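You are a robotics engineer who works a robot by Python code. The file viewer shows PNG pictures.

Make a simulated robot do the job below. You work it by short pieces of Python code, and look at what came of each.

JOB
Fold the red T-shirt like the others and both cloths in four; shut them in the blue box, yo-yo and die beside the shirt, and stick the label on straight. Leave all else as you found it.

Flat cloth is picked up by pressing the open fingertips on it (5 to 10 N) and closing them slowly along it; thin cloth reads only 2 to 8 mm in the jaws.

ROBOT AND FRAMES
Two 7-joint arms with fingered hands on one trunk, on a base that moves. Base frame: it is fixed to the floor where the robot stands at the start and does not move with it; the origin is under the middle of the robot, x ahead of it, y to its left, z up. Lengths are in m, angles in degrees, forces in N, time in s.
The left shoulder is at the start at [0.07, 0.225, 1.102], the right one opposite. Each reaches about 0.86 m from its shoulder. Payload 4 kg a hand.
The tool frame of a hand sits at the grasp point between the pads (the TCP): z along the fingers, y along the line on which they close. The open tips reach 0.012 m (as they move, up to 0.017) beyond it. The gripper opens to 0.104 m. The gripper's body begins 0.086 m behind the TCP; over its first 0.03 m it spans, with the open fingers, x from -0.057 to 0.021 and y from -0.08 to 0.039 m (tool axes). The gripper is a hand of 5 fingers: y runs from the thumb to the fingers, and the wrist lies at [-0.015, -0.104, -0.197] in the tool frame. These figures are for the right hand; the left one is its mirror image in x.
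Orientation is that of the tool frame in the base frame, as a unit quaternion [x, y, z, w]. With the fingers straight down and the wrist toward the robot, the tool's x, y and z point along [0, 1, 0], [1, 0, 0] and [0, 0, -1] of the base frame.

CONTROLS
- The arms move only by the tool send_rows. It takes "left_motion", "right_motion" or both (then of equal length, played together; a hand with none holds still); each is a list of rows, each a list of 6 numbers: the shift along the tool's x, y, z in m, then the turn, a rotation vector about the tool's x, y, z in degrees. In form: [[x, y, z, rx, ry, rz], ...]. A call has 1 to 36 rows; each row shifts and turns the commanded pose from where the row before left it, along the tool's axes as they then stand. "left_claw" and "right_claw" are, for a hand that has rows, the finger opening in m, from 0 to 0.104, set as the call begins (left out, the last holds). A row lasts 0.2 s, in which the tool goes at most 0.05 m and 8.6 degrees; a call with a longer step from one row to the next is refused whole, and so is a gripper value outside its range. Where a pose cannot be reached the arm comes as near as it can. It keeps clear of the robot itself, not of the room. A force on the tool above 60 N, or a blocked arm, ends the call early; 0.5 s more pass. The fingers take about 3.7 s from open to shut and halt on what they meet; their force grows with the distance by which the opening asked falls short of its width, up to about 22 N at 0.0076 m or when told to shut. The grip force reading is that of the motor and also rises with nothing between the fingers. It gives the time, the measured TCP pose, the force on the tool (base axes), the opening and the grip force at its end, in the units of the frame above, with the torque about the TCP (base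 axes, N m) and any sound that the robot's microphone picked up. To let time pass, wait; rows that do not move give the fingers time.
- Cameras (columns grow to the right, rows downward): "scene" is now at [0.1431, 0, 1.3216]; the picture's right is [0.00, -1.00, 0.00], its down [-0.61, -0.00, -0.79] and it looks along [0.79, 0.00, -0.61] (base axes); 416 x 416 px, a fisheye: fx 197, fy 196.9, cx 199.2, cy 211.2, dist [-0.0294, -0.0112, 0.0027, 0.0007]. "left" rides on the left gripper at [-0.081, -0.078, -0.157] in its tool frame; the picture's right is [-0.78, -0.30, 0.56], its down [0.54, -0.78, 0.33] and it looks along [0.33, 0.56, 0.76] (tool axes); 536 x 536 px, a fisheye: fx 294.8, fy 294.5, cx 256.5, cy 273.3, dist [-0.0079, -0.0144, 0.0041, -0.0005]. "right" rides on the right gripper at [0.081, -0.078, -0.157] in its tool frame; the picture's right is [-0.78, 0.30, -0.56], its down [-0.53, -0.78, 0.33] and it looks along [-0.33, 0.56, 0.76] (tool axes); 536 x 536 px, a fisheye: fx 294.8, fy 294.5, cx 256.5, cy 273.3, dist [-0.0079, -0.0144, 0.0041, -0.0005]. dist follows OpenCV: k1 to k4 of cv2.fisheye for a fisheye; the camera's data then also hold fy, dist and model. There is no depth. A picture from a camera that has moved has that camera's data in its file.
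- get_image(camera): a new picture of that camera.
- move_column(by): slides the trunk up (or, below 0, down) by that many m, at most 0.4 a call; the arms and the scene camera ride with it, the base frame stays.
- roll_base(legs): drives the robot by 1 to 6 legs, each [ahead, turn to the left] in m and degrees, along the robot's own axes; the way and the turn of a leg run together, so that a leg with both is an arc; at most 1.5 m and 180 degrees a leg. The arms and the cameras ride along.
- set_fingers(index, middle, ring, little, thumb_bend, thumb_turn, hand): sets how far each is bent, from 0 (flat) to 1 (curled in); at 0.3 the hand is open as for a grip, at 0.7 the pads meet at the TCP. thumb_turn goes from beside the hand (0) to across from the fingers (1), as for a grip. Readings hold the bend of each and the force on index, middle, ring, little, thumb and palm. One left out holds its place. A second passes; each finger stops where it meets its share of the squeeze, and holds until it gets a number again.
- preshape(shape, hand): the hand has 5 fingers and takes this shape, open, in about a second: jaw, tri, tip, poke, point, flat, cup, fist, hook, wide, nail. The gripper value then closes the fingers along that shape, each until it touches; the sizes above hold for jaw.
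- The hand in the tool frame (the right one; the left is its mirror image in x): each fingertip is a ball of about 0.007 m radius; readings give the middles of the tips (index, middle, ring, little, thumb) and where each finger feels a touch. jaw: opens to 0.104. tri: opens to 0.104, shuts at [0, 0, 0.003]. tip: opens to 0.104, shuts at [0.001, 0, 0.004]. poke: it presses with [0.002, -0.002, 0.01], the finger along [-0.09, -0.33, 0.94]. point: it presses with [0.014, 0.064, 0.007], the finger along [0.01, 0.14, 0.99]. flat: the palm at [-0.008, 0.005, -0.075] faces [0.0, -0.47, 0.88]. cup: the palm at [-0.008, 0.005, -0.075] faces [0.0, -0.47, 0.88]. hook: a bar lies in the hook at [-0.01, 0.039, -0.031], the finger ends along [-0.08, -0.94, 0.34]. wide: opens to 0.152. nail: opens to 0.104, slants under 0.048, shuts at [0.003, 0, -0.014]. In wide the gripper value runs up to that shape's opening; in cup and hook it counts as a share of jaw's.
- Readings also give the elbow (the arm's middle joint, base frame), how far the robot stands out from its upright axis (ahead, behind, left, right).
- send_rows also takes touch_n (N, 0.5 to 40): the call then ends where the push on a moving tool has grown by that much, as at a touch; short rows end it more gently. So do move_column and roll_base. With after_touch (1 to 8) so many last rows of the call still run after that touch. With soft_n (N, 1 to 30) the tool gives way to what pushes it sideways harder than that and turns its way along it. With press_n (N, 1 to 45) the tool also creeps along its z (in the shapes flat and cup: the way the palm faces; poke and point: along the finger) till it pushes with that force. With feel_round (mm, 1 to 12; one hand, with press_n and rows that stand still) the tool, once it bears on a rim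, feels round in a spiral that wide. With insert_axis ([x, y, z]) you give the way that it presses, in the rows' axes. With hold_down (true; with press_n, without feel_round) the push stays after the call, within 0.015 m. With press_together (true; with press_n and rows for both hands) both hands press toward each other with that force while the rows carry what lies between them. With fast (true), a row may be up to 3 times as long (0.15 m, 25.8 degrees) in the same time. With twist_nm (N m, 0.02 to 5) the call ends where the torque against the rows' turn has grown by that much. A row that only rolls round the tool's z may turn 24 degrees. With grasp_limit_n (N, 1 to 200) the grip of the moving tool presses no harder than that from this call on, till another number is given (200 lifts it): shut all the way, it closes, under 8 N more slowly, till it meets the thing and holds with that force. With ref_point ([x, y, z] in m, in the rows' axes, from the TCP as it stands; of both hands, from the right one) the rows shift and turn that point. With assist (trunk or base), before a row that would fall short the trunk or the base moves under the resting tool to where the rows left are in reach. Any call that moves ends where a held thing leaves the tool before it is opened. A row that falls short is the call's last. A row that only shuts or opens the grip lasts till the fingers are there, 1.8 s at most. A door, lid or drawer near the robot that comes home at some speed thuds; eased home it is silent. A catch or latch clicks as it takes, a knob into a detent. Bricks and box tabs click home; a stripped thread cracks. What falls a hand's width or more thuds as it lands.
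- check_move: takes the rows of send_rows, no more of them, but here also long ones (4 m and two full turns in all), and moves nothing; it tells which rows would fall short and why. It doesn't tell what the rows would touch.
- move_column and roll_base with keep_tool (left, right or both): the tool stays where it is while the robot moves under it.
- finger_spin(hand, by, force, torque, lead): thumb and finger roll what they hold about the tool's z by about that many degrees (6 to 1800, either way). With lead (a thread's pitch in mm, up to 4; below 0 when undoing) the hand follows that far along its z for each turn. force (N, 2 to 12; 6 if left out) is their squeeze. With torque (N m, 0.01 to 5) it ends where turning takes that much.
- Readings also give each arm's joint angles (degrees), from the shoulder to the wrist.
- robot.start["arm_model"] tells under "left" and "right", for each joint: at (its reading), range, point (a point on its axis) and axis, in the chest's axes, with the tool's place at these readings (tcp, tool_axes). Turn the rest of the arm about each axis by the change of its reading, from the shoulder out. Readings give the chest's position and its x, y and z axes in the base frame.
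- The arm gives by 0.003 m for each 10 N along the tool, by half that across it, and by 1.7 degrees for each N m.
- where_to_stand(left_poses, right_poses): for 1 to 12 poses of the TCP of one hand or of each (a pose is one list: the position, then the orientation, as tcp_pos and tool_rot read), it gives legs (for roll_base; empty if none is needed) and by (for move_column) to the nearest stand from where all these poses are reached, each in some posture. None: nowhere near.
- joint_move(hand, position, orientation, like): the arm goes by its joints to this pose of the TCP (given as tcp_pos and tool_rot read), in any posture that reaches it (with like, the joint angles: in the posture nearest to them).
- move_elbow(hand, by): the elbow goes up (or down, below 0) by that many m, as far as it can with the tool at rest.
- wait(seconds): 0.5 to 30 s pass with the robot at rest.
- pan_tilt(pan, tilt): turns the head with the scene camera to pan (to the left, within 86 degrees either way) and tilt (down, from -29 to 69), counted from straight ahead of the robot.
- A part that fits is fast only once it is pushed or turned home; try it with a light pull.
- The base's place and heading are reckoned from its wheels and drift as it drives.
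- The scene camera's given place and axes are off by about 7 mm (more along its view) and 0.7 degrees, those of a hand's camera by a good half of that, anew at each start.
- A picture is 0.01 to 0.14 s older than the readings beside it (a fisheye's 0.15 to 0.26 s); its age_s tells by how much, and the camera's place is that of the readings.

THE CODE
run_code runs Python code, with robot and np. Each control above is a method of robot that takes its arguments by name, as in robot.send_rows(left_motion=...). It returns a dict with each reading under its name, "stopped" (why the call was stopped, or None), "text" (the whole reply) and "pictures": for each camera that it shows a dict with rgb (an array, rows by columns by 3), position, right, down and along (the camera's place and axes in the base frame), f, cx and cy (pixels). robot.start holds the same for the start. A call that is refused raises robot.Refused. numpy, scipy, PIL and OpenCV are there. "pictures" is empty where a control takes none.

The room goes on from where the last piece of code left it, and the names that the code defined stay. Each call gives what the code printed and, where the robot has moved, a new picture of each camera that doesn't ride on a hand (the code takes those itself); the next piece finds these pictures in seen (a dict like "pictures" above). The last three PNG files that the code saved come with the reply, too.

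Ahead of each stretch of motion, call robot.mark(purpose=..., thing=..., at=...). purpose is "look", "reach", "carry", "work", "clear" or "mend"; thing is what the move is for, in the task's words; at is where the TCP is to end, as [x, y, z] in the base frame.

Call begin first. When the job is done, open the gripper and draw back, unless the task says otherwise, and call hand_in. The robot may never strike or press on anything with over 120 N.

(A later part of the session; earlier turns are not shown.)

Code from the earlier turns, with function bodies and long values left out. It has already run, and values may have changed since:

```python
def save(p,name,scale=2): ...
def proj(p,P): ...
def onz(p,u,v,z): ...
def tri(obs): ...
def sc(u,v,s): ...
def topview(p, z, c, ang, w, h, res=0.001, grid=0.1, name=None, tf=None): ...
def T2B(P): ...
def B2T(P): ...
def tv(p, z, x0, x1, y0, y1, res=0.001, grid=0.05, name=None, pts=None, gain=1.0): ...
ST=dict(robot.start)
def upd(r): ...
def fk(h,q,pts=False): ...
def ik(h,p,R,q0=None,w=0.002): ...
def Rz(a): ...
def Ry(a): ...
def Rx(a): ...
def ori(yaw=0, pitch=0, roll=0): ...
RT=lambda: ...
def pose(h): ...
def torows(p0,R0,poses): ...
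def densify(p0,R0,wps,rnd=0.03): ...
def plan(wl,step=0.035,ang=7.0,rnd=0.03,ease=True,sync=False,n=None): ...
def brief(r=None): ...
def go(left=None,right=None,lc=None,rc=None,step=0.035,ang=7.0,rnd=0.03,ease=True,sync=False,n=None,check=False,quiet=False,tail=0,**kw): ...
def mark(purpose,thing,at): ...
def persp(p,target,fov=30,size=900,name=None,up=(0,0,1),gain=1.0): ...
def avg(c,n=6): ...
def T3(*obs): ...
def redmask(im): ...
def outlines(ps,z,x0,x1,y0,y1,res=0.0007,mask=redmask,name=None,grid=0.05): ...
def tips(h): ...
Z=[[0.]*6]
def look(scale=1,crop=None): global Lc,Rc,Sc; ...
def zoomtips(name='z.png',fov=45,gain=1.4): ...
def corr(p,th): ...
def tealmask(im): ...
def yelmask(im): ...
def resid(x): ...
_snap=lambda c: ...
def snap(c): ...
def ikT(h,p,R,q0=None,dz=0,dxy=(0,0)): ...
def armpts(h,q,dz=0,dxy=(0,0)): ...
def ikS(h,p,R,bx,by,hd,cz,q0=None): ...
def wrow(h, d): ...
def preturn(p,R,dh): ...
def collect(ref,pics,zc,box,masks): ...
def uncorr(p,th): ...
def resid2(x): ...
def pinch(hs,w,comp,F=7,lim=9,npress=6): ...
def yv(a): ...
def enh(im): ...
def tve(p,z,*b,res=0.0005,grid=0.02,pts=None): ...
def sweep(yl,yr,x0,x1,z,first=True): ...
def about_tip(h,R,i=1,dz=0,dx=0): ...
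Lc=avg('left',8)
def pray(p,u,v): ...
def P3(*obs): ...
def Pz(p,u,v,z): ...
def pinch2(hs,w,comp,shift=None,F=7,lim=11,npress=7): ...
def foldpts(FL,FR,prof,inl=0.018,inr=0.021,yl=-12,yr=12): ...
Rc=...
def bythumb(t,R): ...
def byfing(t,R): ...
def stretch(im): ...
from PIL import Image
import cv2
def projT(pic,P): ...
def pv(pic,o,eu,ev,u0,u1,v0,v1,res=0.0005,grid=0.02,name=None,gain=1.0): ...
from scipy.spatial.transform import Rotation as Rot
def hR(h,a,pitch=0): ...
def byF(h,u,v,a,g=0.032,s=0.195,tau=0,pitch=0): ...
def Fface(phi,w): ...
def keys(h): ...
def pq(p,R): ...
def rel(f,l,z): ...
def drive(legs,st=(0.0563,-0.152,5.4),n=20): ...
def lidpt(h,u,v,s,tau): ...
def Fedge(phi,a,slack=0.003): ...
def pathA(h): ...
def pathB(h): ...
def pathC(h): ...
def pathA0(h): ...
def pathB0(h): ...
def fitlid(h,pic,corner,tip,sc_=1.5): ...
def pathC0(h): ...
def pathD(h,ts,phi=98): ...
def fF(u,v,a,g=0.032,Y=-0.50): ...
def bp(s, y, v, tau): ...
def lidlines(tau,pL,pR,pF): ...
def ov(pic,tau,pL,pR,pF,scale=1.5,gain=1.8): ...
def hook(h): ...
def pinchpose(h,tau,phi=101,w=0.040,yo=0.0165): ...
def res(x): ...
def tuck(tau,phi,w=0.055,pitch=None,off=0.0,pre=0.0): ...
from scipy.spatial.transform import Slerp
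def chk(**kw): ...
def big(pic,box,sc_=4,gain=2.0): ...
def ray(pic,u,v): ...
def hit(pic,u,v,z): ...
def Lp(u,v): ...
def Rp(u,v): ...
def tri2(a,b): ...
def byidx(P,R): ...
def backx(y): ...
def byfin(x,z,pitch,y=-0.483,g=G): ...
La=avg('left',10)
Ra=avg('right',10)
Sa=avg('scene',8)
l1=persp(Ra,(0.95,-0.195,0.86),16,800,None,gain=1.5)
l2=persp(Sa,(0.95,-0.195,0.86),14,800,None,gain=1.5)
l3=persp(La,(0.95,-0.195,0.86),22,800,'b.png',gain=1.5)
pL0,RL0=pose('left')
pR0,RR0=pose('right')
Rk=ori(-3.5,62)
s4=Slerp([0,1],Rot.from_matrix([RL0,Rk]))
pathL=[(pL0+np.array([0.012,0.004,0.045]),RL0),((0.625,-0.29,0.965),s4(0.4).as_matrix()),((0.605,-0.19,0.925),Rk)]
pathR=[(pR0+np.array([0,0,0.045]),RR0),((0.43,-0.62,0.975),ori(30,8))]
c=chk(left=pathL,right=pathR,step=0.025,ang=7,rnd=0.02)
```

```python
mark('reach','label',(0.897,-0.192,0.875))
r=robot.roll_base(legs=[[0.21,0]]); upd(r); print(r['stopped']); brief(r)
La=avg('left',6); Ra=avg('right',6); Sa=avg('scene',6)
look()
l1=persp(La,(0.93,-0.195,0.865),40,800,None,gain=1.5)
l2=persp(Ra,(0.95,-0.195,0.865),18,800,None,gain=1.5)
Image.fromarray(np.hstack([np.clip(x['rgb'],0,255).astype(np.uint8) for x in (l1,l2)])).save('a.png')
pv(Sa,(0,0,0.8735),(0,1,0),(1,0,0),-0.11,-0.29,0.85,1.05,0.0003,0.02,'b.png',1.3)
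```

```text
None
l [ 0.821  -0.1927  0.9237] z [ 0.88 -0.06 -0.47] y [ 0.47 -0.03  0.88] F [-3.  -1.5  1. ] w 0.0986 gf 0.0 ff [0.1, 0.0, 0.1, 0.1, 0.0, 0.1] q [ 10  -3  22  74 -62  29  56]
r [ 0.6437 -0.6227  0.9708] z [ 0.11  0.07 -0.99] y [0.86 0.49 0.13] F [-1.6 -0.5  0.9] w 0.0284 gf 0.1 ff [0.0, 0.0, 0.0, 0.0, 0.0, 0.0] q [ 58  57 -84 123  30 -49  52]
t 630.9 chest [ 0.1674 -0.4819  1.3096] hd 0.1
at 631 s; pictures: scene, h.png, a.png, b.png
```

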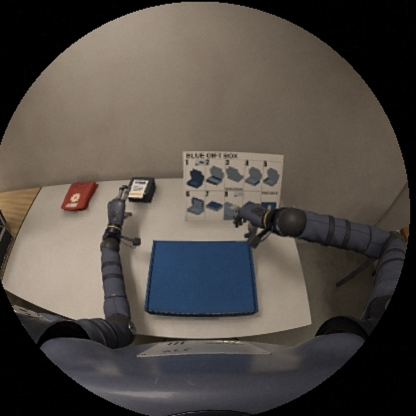

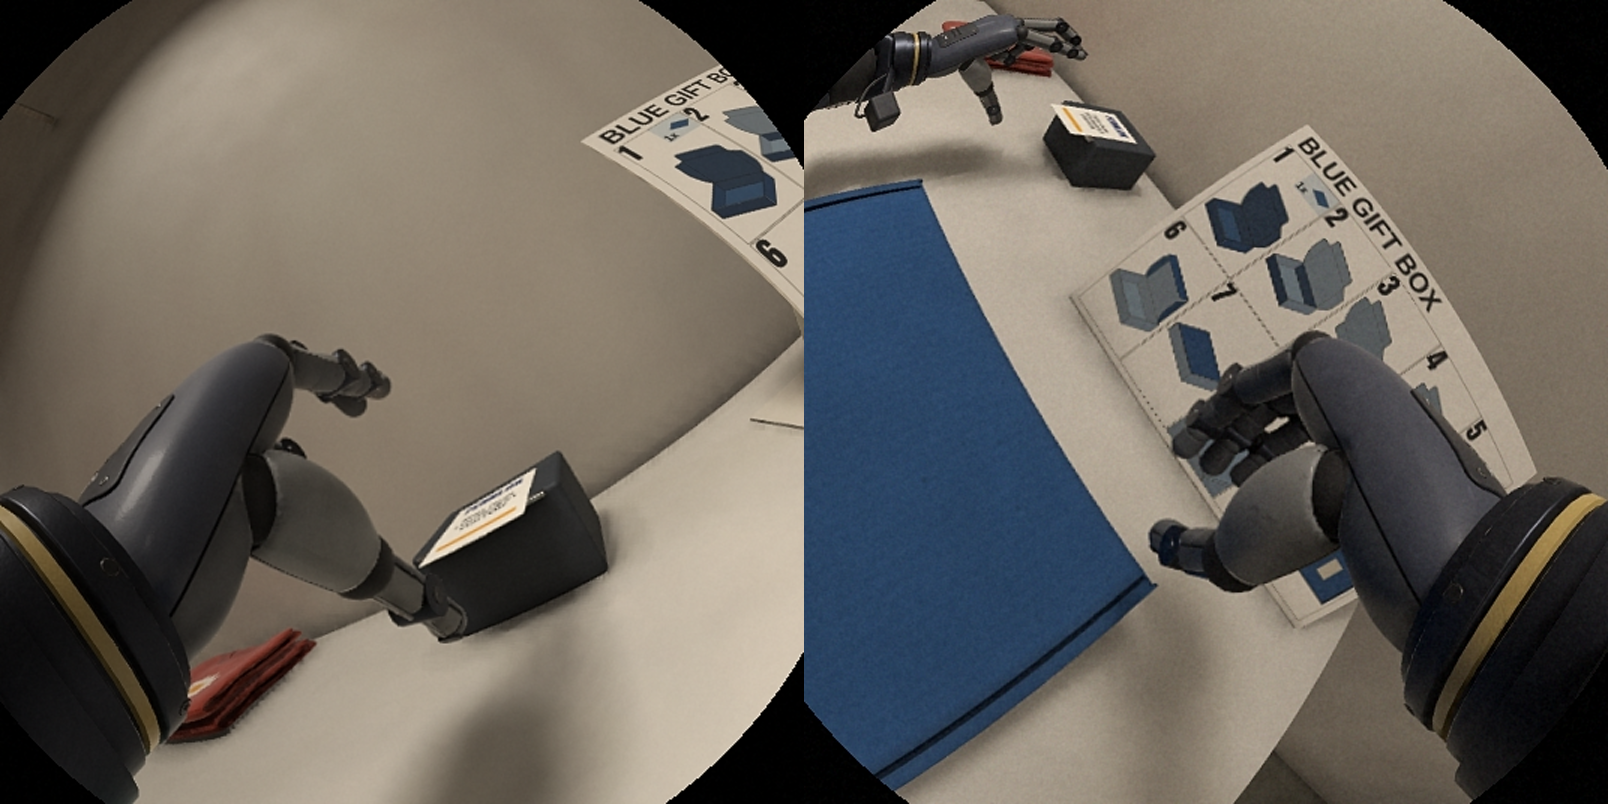

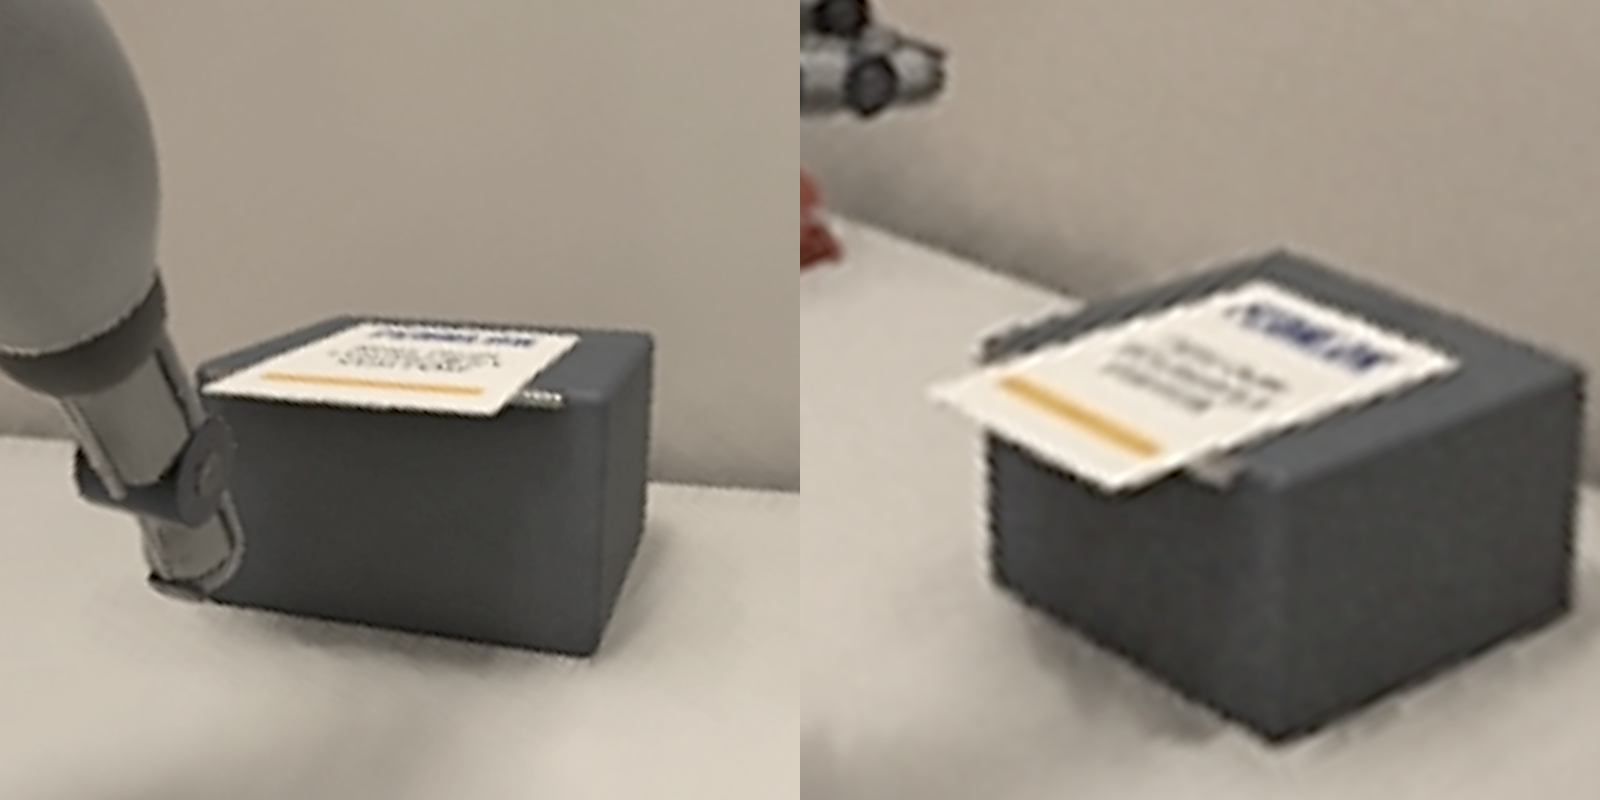

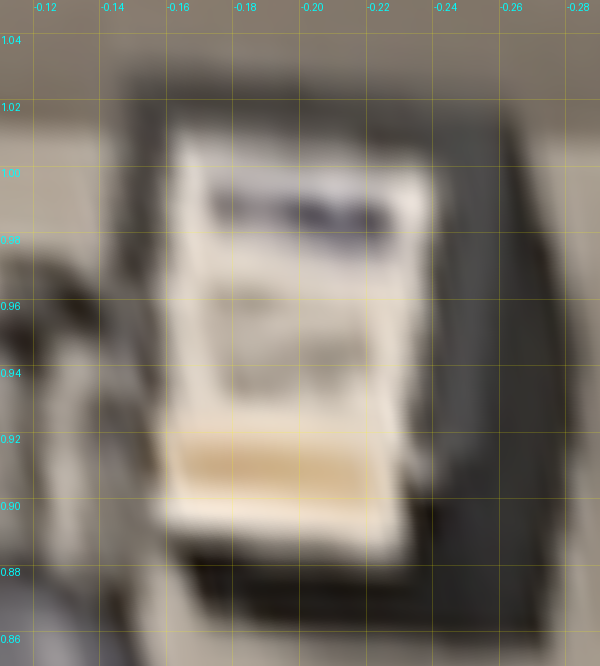

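```python
C={}
for nm,a_,b_ in (('FL',(203,389),(125,392)),('FR',(498,414),(312,489)),('BR',(579,336),(663,362)),('BL',(358,323),(456,281)),('dFRbot',(598,656),(478,745)),('dFRtop',(606,393),(478,482)),('barR',(562,397),(435,476))):
    C[nm],e=P3((l1,*a_),(l2,*b_)); print(nm,C[nm],e)
print(np.degrees(np.arctan2(*(C['BR']-C['FR'])[[1,0]])),np.degrees(np.arctan2(*(C['BL']-C['FL'])[[1,0]])),np.degrees(np.arctan2(-(C['FL']-C['FR'])[0],(C['FL']-C['FR'])[1])))
print(np.linalg.norm(C['BR']-C['FR']),np.linalg.norm(C['FL']-C['FR']))
print(Pz(l1,598,656,0.801),Pz(l2,478,745,0.801),Pz(l2,192,580,0.801),Pz(l2,772,608,0.801))
```

```text
FL [ 0.8948 -0.1518  0.8726] [0.0007, 0.0007]
FR [ 0.8842 -0.2287  0.8732] [0.0001, 0.0001]
BR [ 1.0013 -0.2395  0.8731] [0.0005, 0.0005]
BL [ 1.0078 -0.1623  0.8739] [0.0006, 0.0006]
dFRbot [ 0.9159 -0.2525  0.8011] [0.0004, 0.0004]
dFRtop [ 0.9149 -0.2521  0.8725] [0.0004, 0.0004]
barR [ 0.9121 -0.2413  0.8715] [0.0004, 0.0004]
-5.26941756702858 -5.308700354772923 -7.848270769140841
0.11759702377186261 0.07762944029168316
[ 0.9153 -0.2526  0.801 ] [ 0.9166 -0.2519  0.801 ] [ 0.9287 -0.1369  0.801 ] [ 1.0236 -0.263   0.801 ]
at 631 s; pictures: none, as the robot has not moved
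```

```python
Rk=ori(-5.5,65); ek=np.array([np.cos(np.radians(5.5)),-np.sin(np.radians(5.5)),0])
pk=np.array([0.8885,-0.190,0.8745])+0.014*ek
path=[(pk-0.055*ek+np.array([0,0,0.004]),Rk),(pk-0.03*ek,Rk)]
print(chk(left=path+[(pk,Rk)],step=0.01,ang=3,rnd=0.01))
r=go(left=path,lc=0.032,step=0.007,ang=3,rnd=0.01,tail=1)
print(tips('left'))
look()
l1=persp(Lc,pk,36,800,None,gain=1.5); l2=persp(Rc,pk,16,800,None,gain=1.5)
Image.fromarray(np.hstack([np.clip(x['rgb'],0,255).astype(np.uint8) for x in (l1,l2)])).save('h.png')
```

```text
every row is in reach
 > left joints allow a turn about the tool's z of: [270.0, -30.0]
l [ 0.8715 -0.1876  0.8759] z [ 0.9  -0.08 -0.42] y [ 0.42 -0.04  0.91] F [-4. -2.  0.] w 0.0316 gf 0.1 ff [0.0, 0.1, 0.1, 0.0, 0.0, 0.0] q [ 26   2  27  38 -46  46  31]
r [ 0.6426 -0.6225  0.9715] z [ 0.11  0.07 -0.99] y [0.86 0.49 0.13] F [-0.5  0.5  1.7] w 0.0284 gf 0.0 ff [0.0, 0.0, 0.0, 0.0, 0.0, 0.0] q [ 58  57 -84 123  30 -49  52]
t 633.8 chest [ 0.1658 -0.4818  1.3096] hd 0.1
[[ 0.8842 -0.1972  0.8948]
 [ 0.8856 -0.1809  0.8955]
 [ 0.8206 -0.158   0.8929]
 [ 0.8155 -0.1461  0.8946]
 [ 0.8635 -0.186   0.8526]]
at 634 s; pictures: scene, h.png
```

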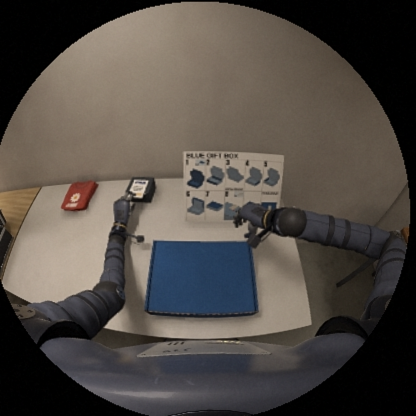

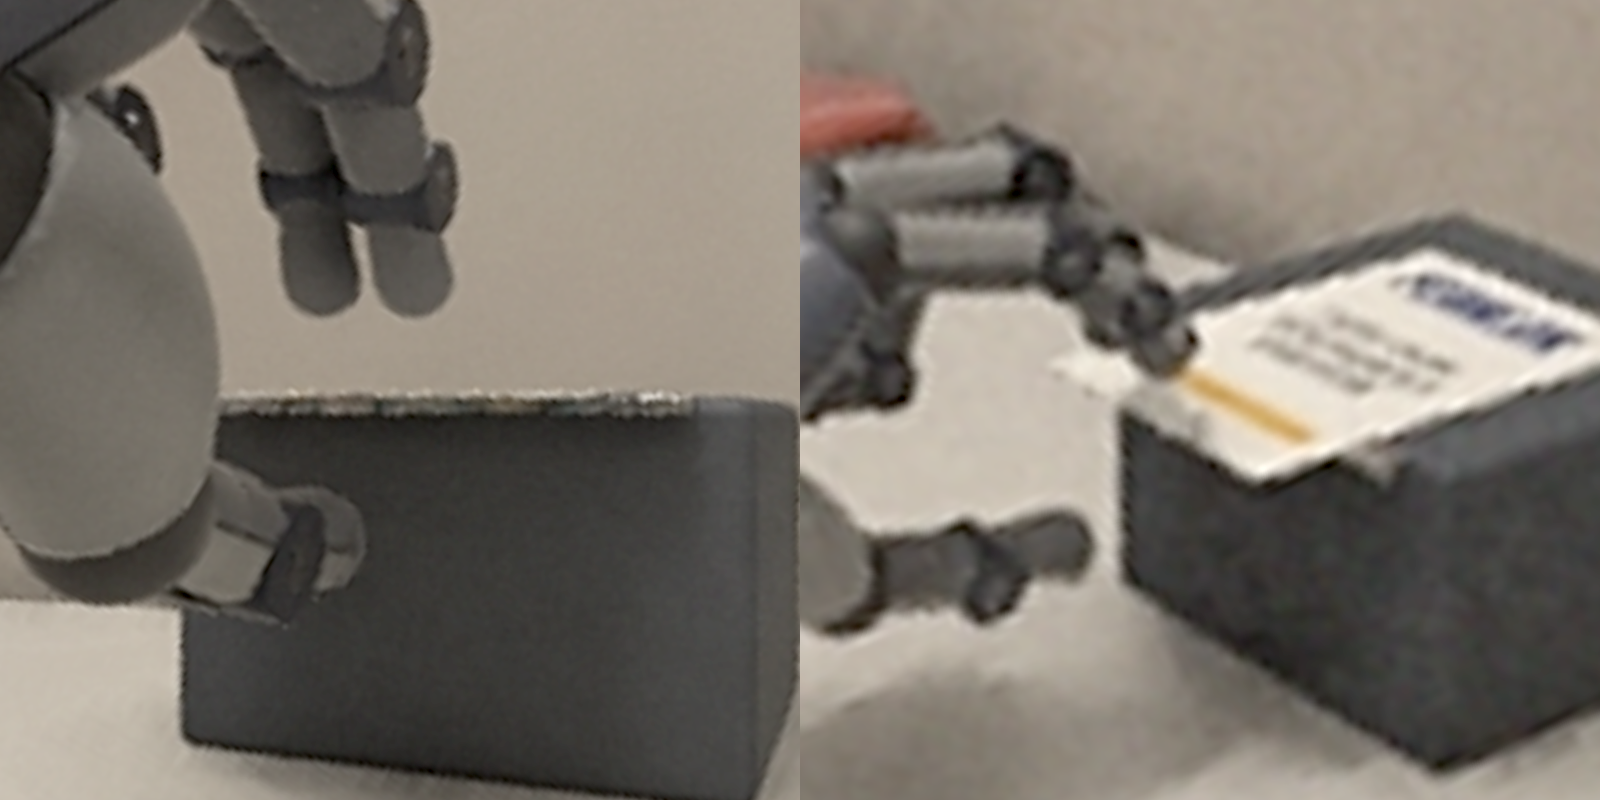

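```python
r=go(left=[(pk+np.array([0.0005,0,-0.0003]),Rk)],step=0.008,quiet=True)
r=robot.send_rows(left_motion=Z*1,left_claw=0.0,grasp_limit_n=9); upd(r); brief(r)
print(tips('left'))
look()
l1=persp(Lc,pk,36,800,None,gain=1.5); l2=persp(Rc,pk+0.03*ek,18,800,None,gain=1.5)
Image.fromarray(np.hstack([np.clip(x['rgb'],0,255).astype(np.uint8) for x in (l1,l2)])).save('h.png')
```

```text
> left_mean force: [-0.58, -2.83, 0.15]
 > left_touch: [[-0.008, 0.0044, 0.0055], [0.0088, 0.0039, 0.0054], -, -, [0.0007, -0.0006, -0.0029]]
 > right_mean force: [-0.77, 0.01, 1.71]
 > left joints allow a turn about the tool's z of: [10.0, -50.0]
l [ 0.9033 -0.1922  0.8757] z [ 0.9  -0.09 -0.42] y [ 0.42 -0.04  0.91] F [-0.2 -1.9  1.3] w 0.0023 gf 8.7 ff [4.8, 3.7, 0.0, 0.0, 4.1, 0.1] q [ 38   6  29  17 -44  52  23]
r [ 0.6423 -0.6228  0.9716] z [ 0.11  0.07 -0.99] y [0.86 0.49 0.13] F [-0.6  0.6  1.7] w 0.0284 gf 0.1 ff [0.0, 0.0, 0.0, 0.0, 0.1, 0.1] q [ 58  57 -84 123  30 -49  52]
t 637.6 chest [ 0.1656 -0.4821  1.3096] hd 0.1
[[ 0.9092 -0.2026  0.8816]
 [ 0.912  -0.1839  0.8822]
 [ 0.8485 -0.1619  0.8951]
 [ 0.8447 -0.1494  0.8974]
 [ 0.9033 -0.1931  0.8709]]
at 638 s; pictures: scene, h.png
```

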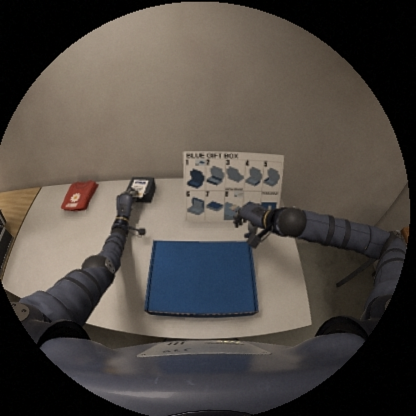

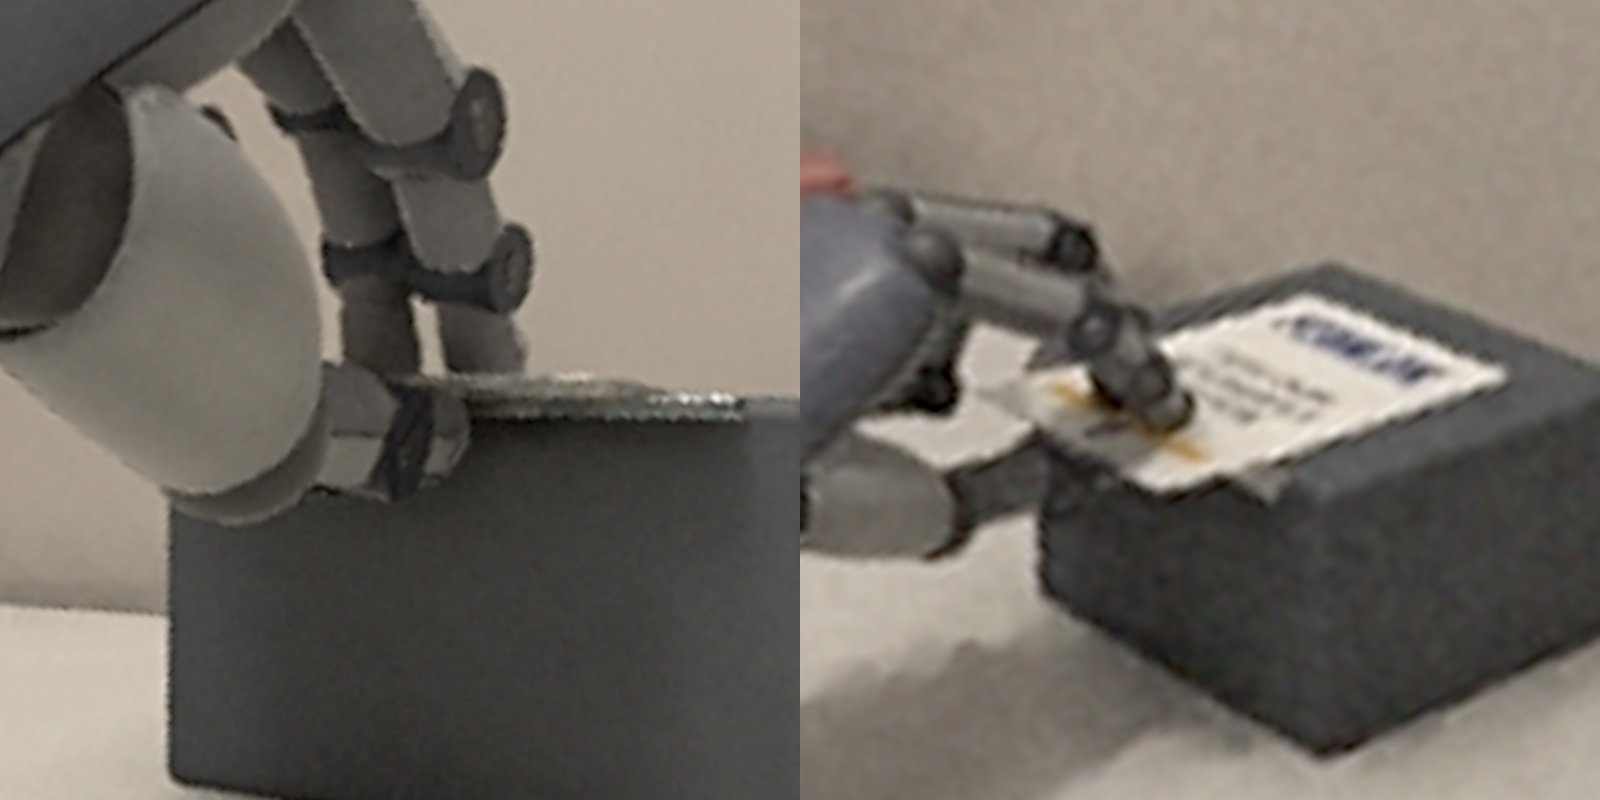

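```python
mark('work','label',tuple(pk+np.array([-0.03,0,0.06])))
p0,R0=pose('left')
r=go(left=[(p0+np.array([0,0,0.025])-0.002*ek,Rk)],step=0.004,tail=1)
look()
l1=persp(Lc,pk+0.03*ek+[0,0,0.01],44,800,None,gain=1.5); l2=persp(Rc,pk+0.04*ek,20,800,None,gain=1.5)
Image.fromarray(np.hstack([np.clip(x['rgb'],0,255).astype(np.uint8) for x in (l1,l2)])).save('h.png')
```

```text
> left_touch: [[-0.0089, 0.0017, 0.0021], [0.0094, 0.0022, 0.0028], -, -, [0.0001, 0.0011, 0.002]]
 > left joints allow a turn about the tool's z of: [280.0, -40.0]
l [ 0.9008 -0.1919  0.8988] z [ 0.9  -0.08 -0.43] y [ 0.42 -0.04  0.9 ] F [-2.4 -1.7 -2.2] w 0.0029 gf 9.1 ff [2.9, 2.6, 0.1, 0.0, 5.7, 0.0] q [ 30   2  25  37 -46  43  32]
r [ 0.6426 -0.6226  0.9716] z [ 0.11  0.07 -0.99] y [0.86 0.49 0.13] F [-0.5  1.1  1.9] w 0.0284 gf 0.1 ff [0.1, 0.1, 0.0, 0.0, 0.0, 0.0] q [ 58  57 -84 123  30 -49  52]
t 639.9 chest [ 0.1657 -0.482   1.3096] hd 0.1
at 640 s; pictures: scene, h.png
```

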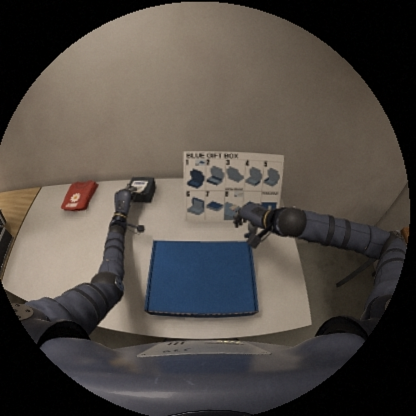

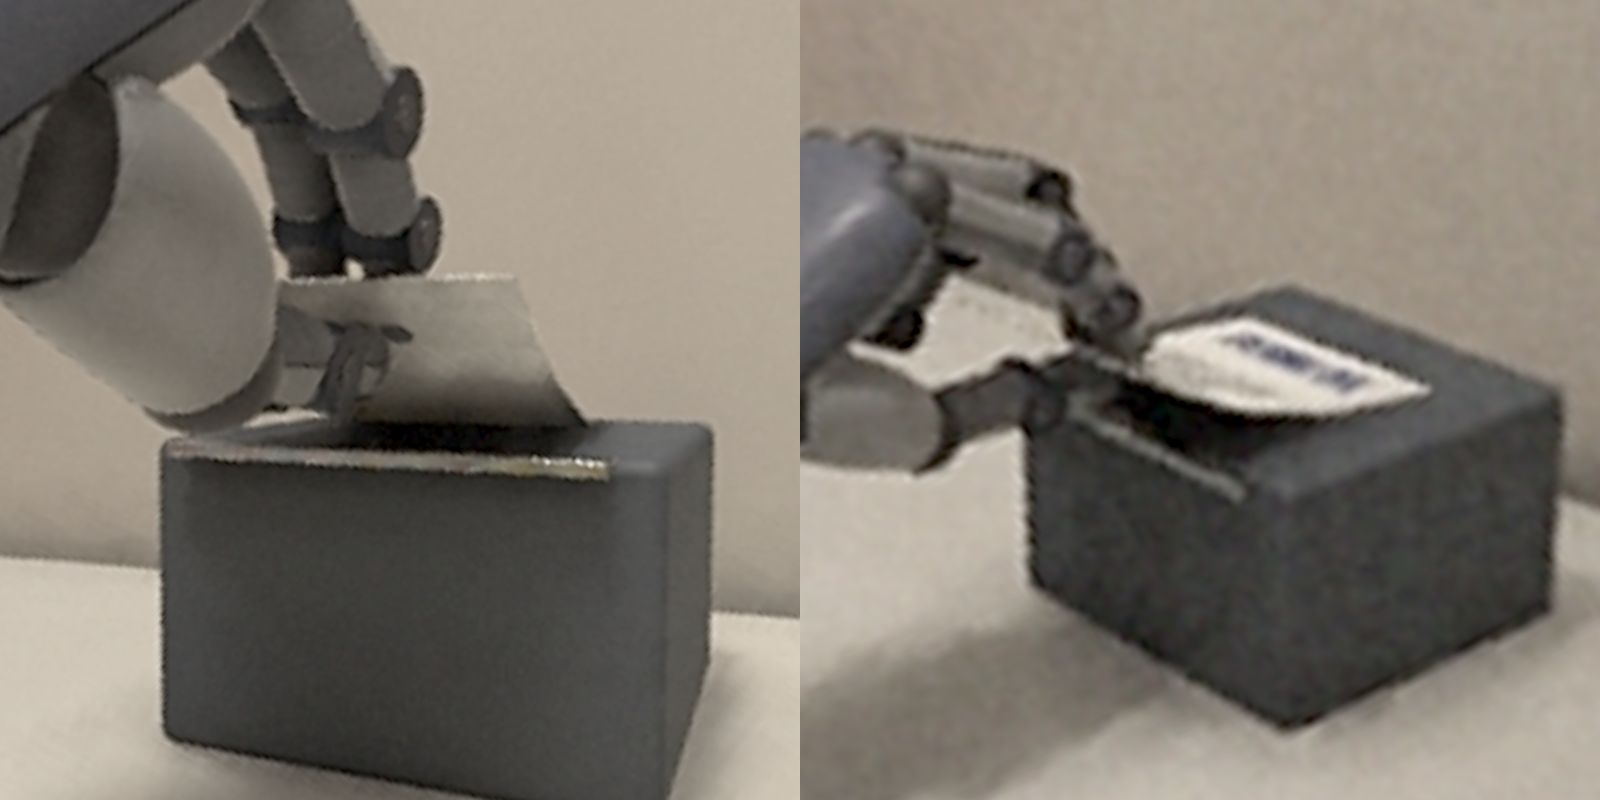

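```python
p0,R0=pose('left')
r=go(left=[(p0+np.array([0,0,0.025])+0.002*ek,Rk),(p0+np.array([0,0,0.065])+0.004*ek,Rk)],step=0.007,tail=1)
La=avg('left',4); Ra=avg('right',4)
l1=persp(La,pk+0.03*ek+[0,0,0.05],50,800,None,gain=1.5); l2=persp(Ra,pk+0.04*ek+[0,0,0.04],24,800,None,gain=1.5)
Image.fromarray(np.hstack([np.clip(x['rgb'],0,255).astype(np.uint8) for x in (l1,l2)])).save('h.png')
```

```text
> left_touch: [[-0.0082, 0.0014, 0.0028], [0.0091, 0.0013, 0.0028], -, -, [-0.0006, 0.0025, 0.0025]]
 > left joints allow a turn about the tool's z of: [280.0, -30.0]
l [ 0.9043 -0.1923  0.9639] z [ 0.9  -0.08 -0.42] y [ 0.42 -0.04  0.91] F [-2.4 -2.4 -1.4] w 0.002 gf 9.4 ff [3.0, 2.7, 0.1, 0.0, 5.5, 0.0] q [ 25   2  18  57 -52  30  47]
r [ 0.6425 -0.6224  0.9715] z [ 0.11  0.07 -0.99] y [0.86 0.49 0.13] F [-0.4  1.1  1.6] w 0.0284 gf 0.1 ff [0.1, 0.0, 0.0, 0.0, 0.0, 0.0] q [ 58  57 -84 123  30 -49  52]
t 642.8 chest [ 0.1658 -0.4819  1.3096] hd 0.1
at 643 s; pictures: scene, h.png
```

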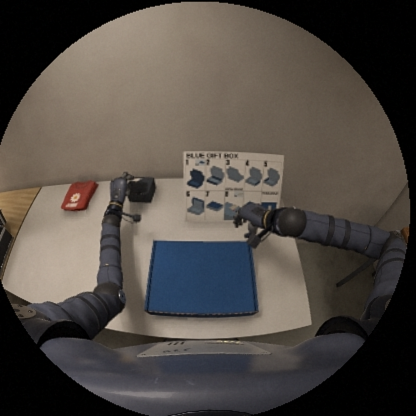

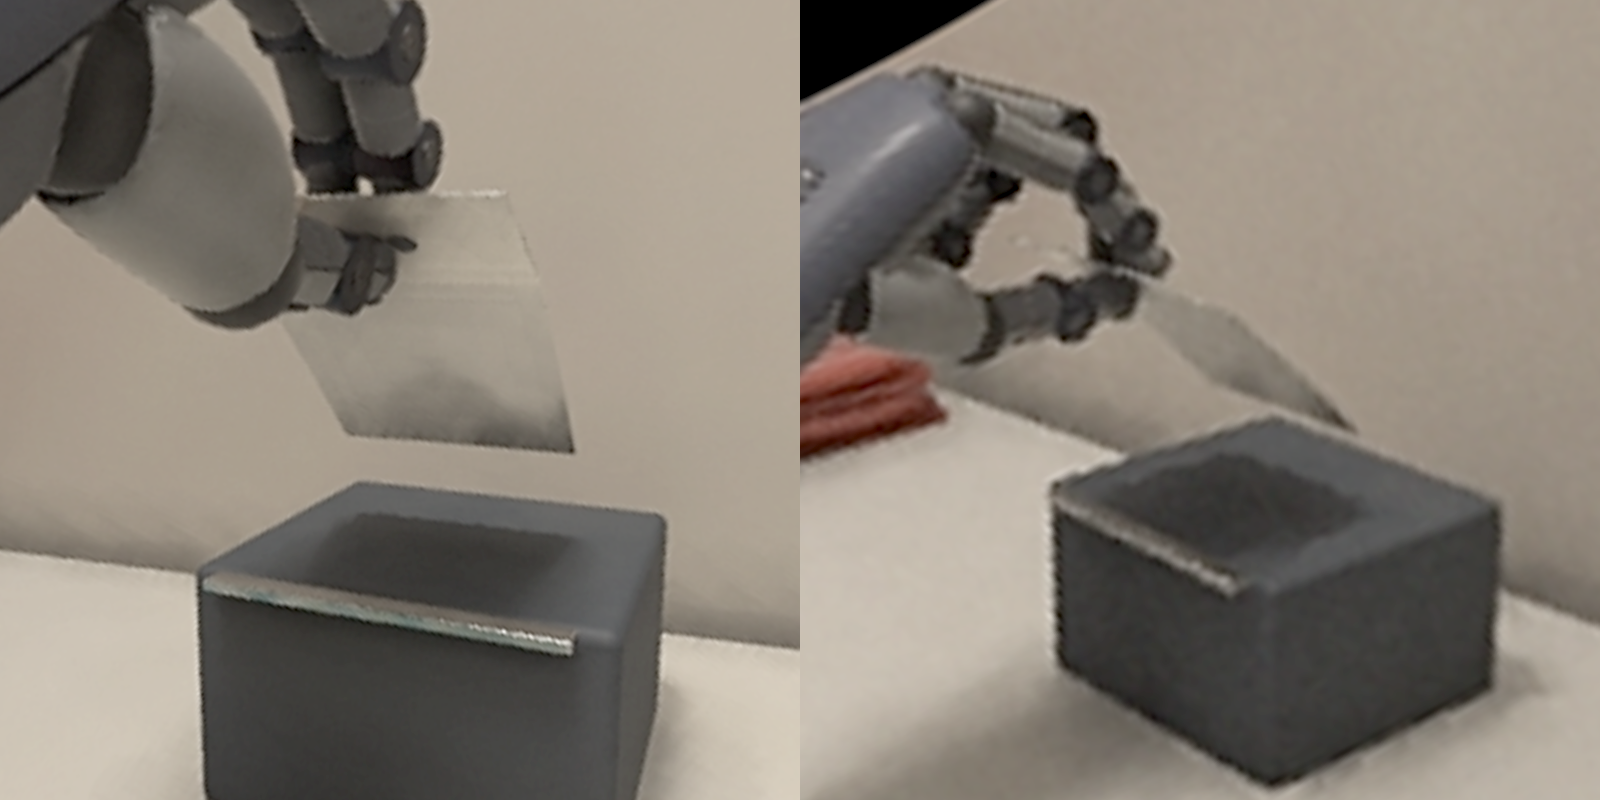

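```python
pl,Rl=pose('left')
BRp,e1=P3((l1,575,452),(l2,555,428)); BLp,e2=P3((l1,346,433),(l2,412,381))
print(BRp,e1,BLp,e2,np.linalg.norm(BRp-BLp)); print(Rl.T@(BRp-pl),Rl.T@(BLp-pl))
Lp_=[((0.478,-0.507,0.945),ori(-1.9,62)),((0.478,-0.507,0.908),ori(-1.9,62)),((0.44,-0.507,0.908),ori(-1.9,62))]
Rp_=[((0.565,-0.51,0.893),ori(35,10)),((0.47,-0.51,0.893),ori(35,10))]
r=robot.where_to_stand(left_poses=[pq(*k) for k in Lp_],right_poses=[pq(*k) for k in Rp_]); print(r['text'][:300])
for bx in (-0.047,-0.09,-0.13):
    print(bx,[ikS('left',k[0],k[1],bx,-0.482,0,1.309) for k in Lp_[1:]],[ikS('right',k[0],k[1],bx,-0.482,0,1.309) for k in Rp_])
```

```text
[ 0.9739 -0.2359  0.9054] [0.001, 0.001] [ 0.9858 -0.1599  0.903 ] [0.0007, 0.0007] 0.07696343287561959
[-0.0371 -0.0222  0.0911] [ 0.0396 -0.0226  0.0965]
legs: []
by: 0.0
-0.047 ['[ 15  10 -68  80 -88 -65 108] e=0.000 a=0 elbow [ 0.12 -0.22  0.99] wrist [ 0.26 -0.48  0.91]', '[ 10  11 -68  85 -92 -66 107] e=0.000 a=0 elbow [ 0.09 -0.21  0.99] wrist [ 0.22 -0.48  0.91]'] ['[ 44  23 -62  82  34 -43  19] e=0.000 a=0 elbow [ 0.24 -0.82  1.09] wrist [ 0.46 -0.6   1.07]', '[ 32  30 -60 102  21 -51  29] e=0.000 a=0 elbow [ 0.19 -0.86  1.06] wrist [ 0.37 -0.6   1.07]']
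-0.09 ['[ 21   8 -69  73 -85 -63 111] e=0.000 a=0 elbow [ 0.11 -0.23  1.  ] wrist [ 0.26 -0.48  0.91]', '[ 16   9 -68  79 -88 -64 109] e=0.000 a=0 elbow [ 0.08 -0.22  0.99] wrist [ 0.22 -0.48  0.91]'] ['[ 49  19 -64  70  42 -39  13] e=0.000 a=0 elbow [ 0.23 -0.8   1.11] wrist [ 0.46 -0.6   1.07]', '[ 37  27 -61  94  27 -48  25] e=0.000 a=0 elbow [ 0.17 -0.84  1.07] wrist [ 0.37 -0.6   1.07]']
-0.13 ['[ 27   6 -70  66 -82 -62 115] e=0.000 a=0 elbow [ 0.09 -0.24  1.02] wrist [ 0.26 -0.48  0.91]', '[ 21   8 -69  73 -85 -63 112] e=0.000 a=0 elbow [ 0.07 -0.23  1.  ] wrist [ 0.22 -0.48  0.91]'] ['[ 54  14 -66  56  51 -35   3] e=0.000 a=0 elbow [ 0.21 -0.77  1.13] wrist [ 0.46 -0.6   1.07]', '[ 42  24 -62  85  32 -44  21] e=0.000 a=0 elbow [ 0.15 -0.83  1.09] wrist [ 0.37 -0.6   1.07]']
at 643 s; pictures: scene
```

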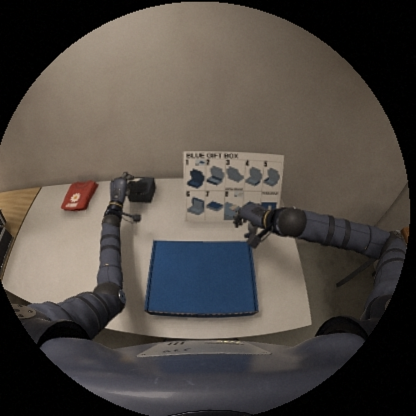

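```python
mark('carry','label',(0.478,-0.507,0.975))
r=robot.roll_base(legs=[[-0.22,0]]); upd(r); print(r['stopped']); brief(r)
La=avg('left',5); Ra=avg('right',6); Sa=avg('scene',6)
look()
pv(Ra,(0,0,0.884),(0,1,0),(1,0,0),-0.28,-0.70,0.36,0.70,0.0004,0.02,'a.png',2.0)
pv(Sa,(0,0,0.884),(0,1,0),(1,0,0),-0.28,-0.70,0.36,0.70,0.0004,0.02,'b.png',2.0)
```

```text
None
 > left_touch: [[-0.0086, 0.0019, 0.0031], [0.0095, 0.0014, 0.0036], -, -, [-0.0004, 0.0008, 0.0017]]
l [ 0.6868 -0.1971  0.9653] z [ 0.9  -0.09 -0.42] y [ 0.42 -0.05  0.91] F [-1.2 -2.7 -1.2] w 0.0026 gf 9.4 ff [2.9, 3.3, 0.0, 0.1, 5.9, 0.0] q [ 25   2  18  57 -52  30  47]
r [ 0.4218 -0.6256  0.9723] z [ 0.11  0.07 -0.99] y [0.87 0.48 0.13] F [-1.2 -1.1  1. ] w 0.0284 gf 0.1 ff [0.1, 0.0, 0.0, 0.1, 0.1, 0.0] q [ 58  57 -84 123  30 -49  52]
t 644.9 chest [-0.0545 -0.4816  1.3096] hd -0.8
at 645 s; pictures: scene, h.png, a.png, b.png
```

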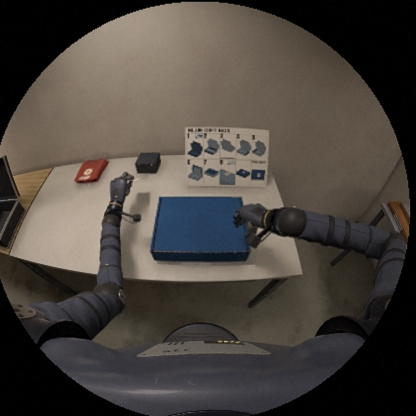

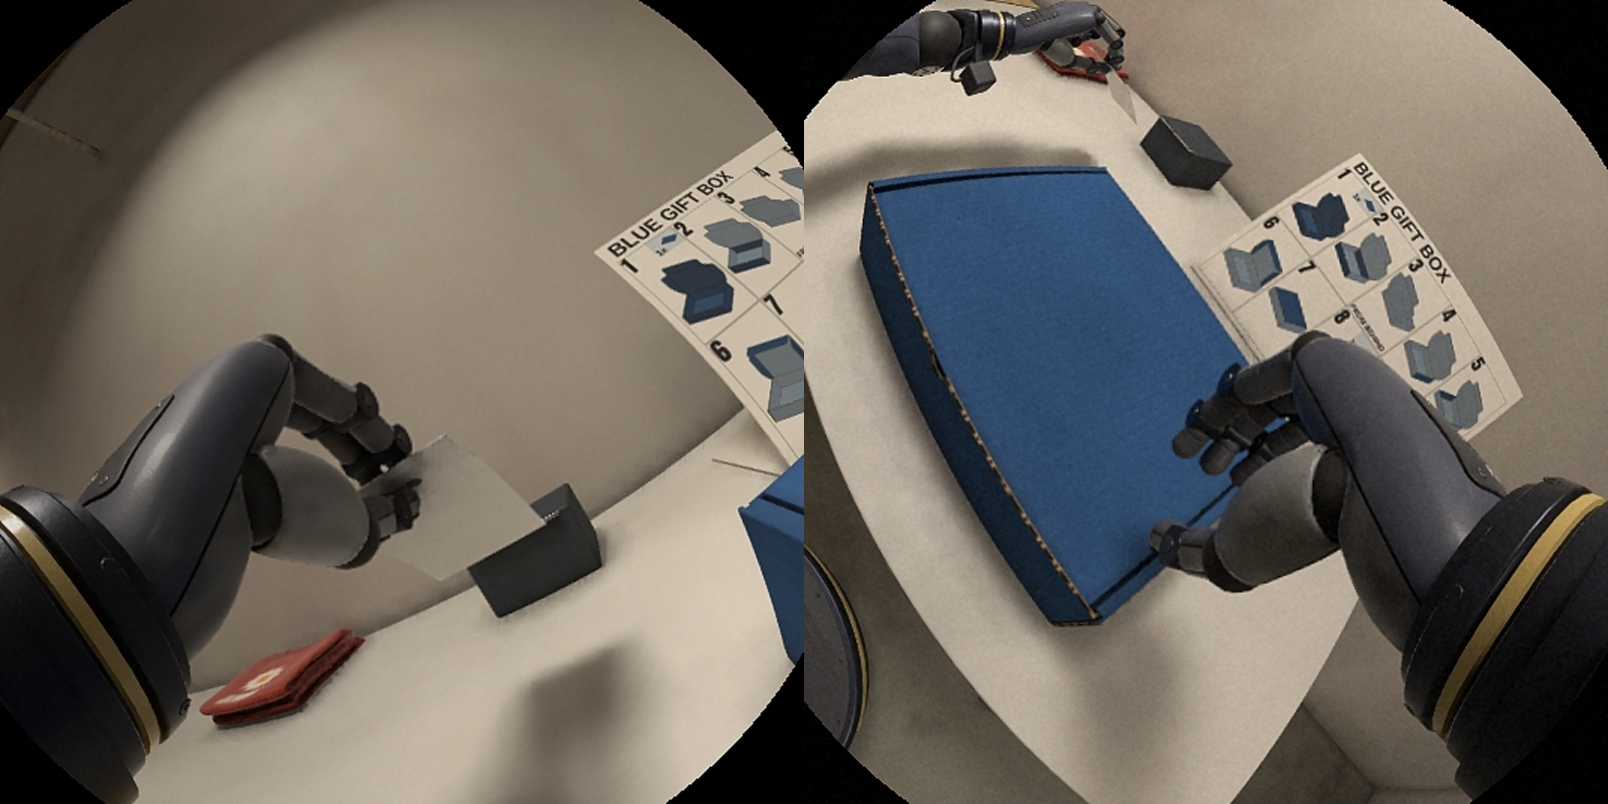

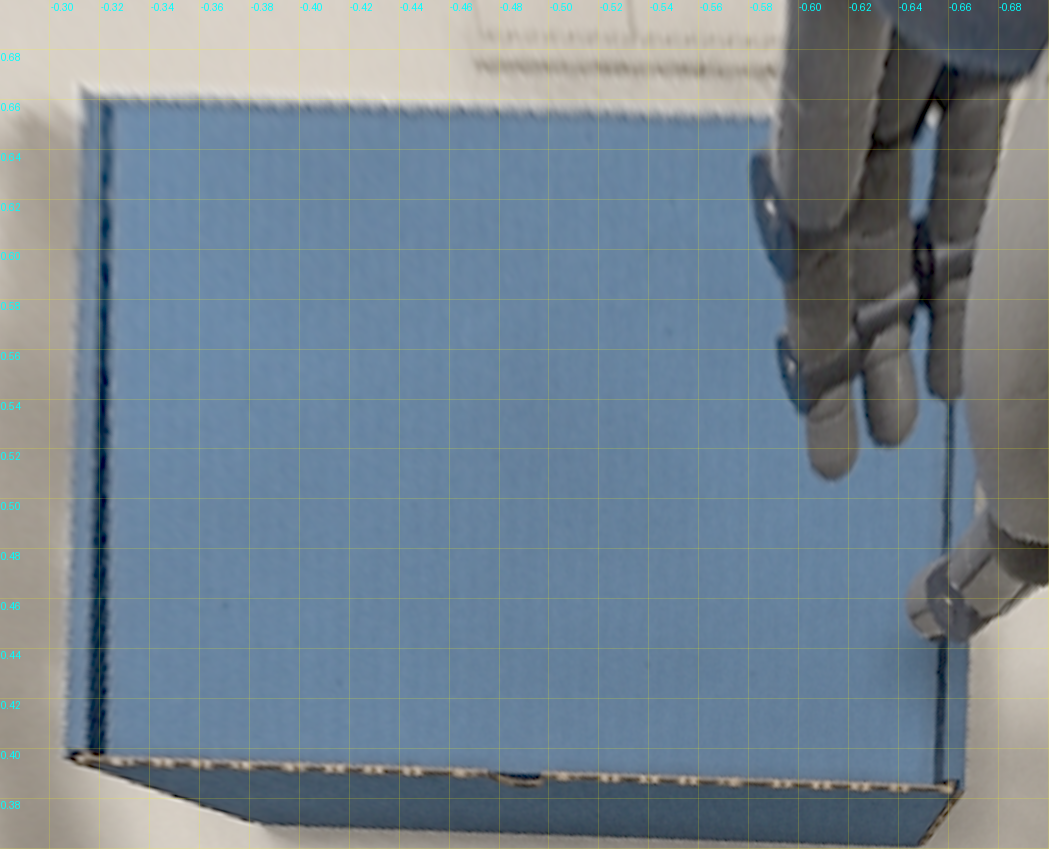

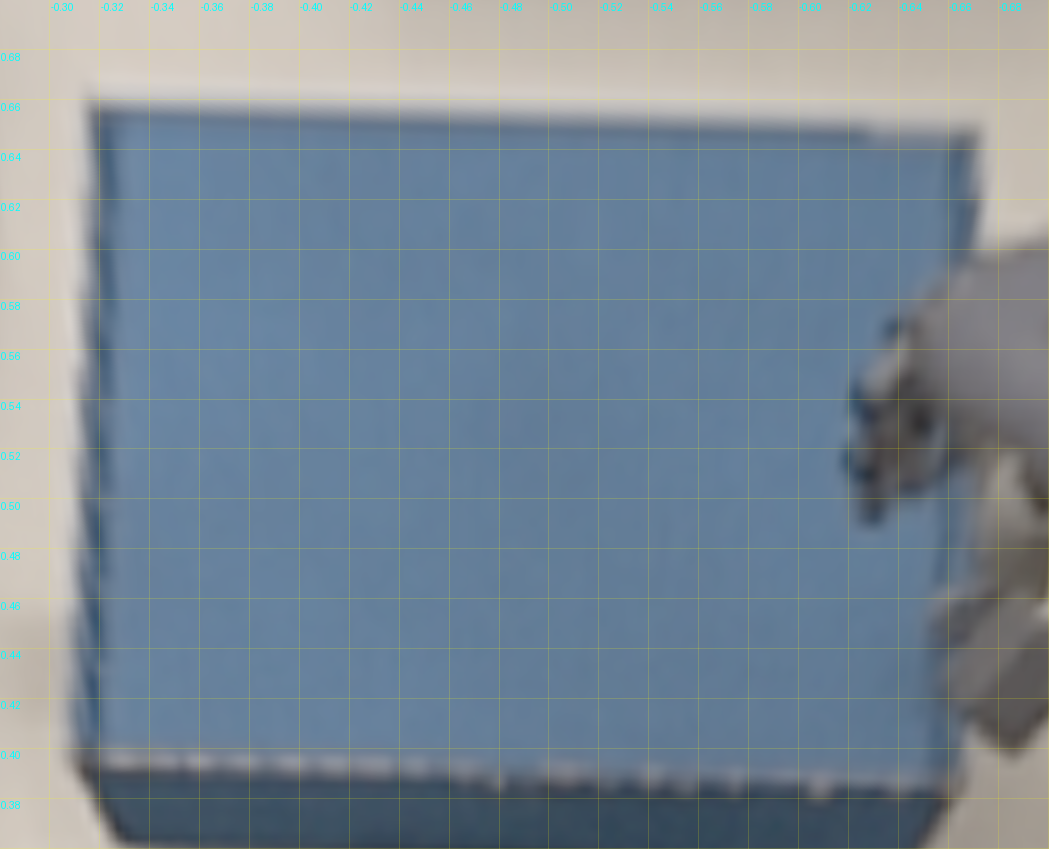

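```python
BY=-1.8; eb=np.array([np.cos(np.radians(BY)),np.sin(np.radians(BY)),0]); nb=np.array([-eb[1],eb[0],0])
LC=np.array([0.522,-0.4905,0.884])-0.018*nb; FARE=LC+0.0595*eb; NEARE=LC-0.0595*eb
Rp_l=ori(BY,65); farT=np.array([0.001,-0.0224,0.094])
hov=FARE+np.array([0,0,0.022])-Rp_l@farT; print(LC,FARE,hov)
Rpr=Ry(-6)@ori(80,0.5)
pathL=[((0.62,-0.30,0.99),ori(-4,65)),(hov+np.array([0.01,0.04,0.02]),Rp_l),(hov,Rp_l)]
pathR=[((0.55,-0.635,0.965),Rpr)]
c=chk(left=pathL,right=pathR,step=0.025,ang=6,rnd=0.03); print(c)
fin_l=(NEARE+0.02*eb+np.array([0,0,0.026]),Rp_l); fin_r=(FARE-0.016*eb+np.array([0,0,0.011]),Rpr)
print(chk(left=pathL+[fin_l],right=pathR+[fin_r],step=0.03,ang=6,rnd=0.03,n=None))
if 'every row' in c:
    mark('carry','label',tuple(hov))
    r=go(left=pathL,right=pathR,step=0.025,ang=6,rnd=0.03,tail=2)
    look()
```

```text
[ 0.5214 -0.5085  0.884 ] [ 0.5809 -0.5104  0.884 ] [ 0.5052 -0.509   0.966 ]
every row is in reach
every row is in reach
 > left_mean force: [-1.56, -2.03, 0.28]
 > left_touch: [[-0.0078, 0.0024, 0.0026], [0.0091, 0.0, 0.0024], -, -, [0.0008, 0.0006, 0.0028]]
 > right_mean force: [-1.54, -1.63, 1.24]
 > left joints allow a turn about the tool's z of: [90.0, -40.0]
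 > right joints allow a turn about the tool's z of: [20.0, -110.0]
l [ 0.5067 -0.5093  0.9656] z [ 0.9  -0.03 -0.42] y [ 0.42 -0.01  0.91] F [-2.5 -0.1  0.2] w 0.0026 gf 9.3 ff [2.9, 3.1, 0.0, 0.1, 5.8, 0.0] q [ 16   9 -61  85  92  59 -78]
r [ 0.5512 -0.6347  0.9639] z [ 0.1   0.01 -0.99] y [0.17 0.99 0.02] F [-2.3 -0.2  1.5] w 0.0284 gf 0.0 ff [0.1, 0.1, 0.0, 0.1, 0.0, 0.0] q [ 73  39 -89  74 110 -49 -61]
t 651.5 chest [-0.0529 -0.4816  1.3092] hd -0.8
at 652 s; pictures: scene, h.png
```

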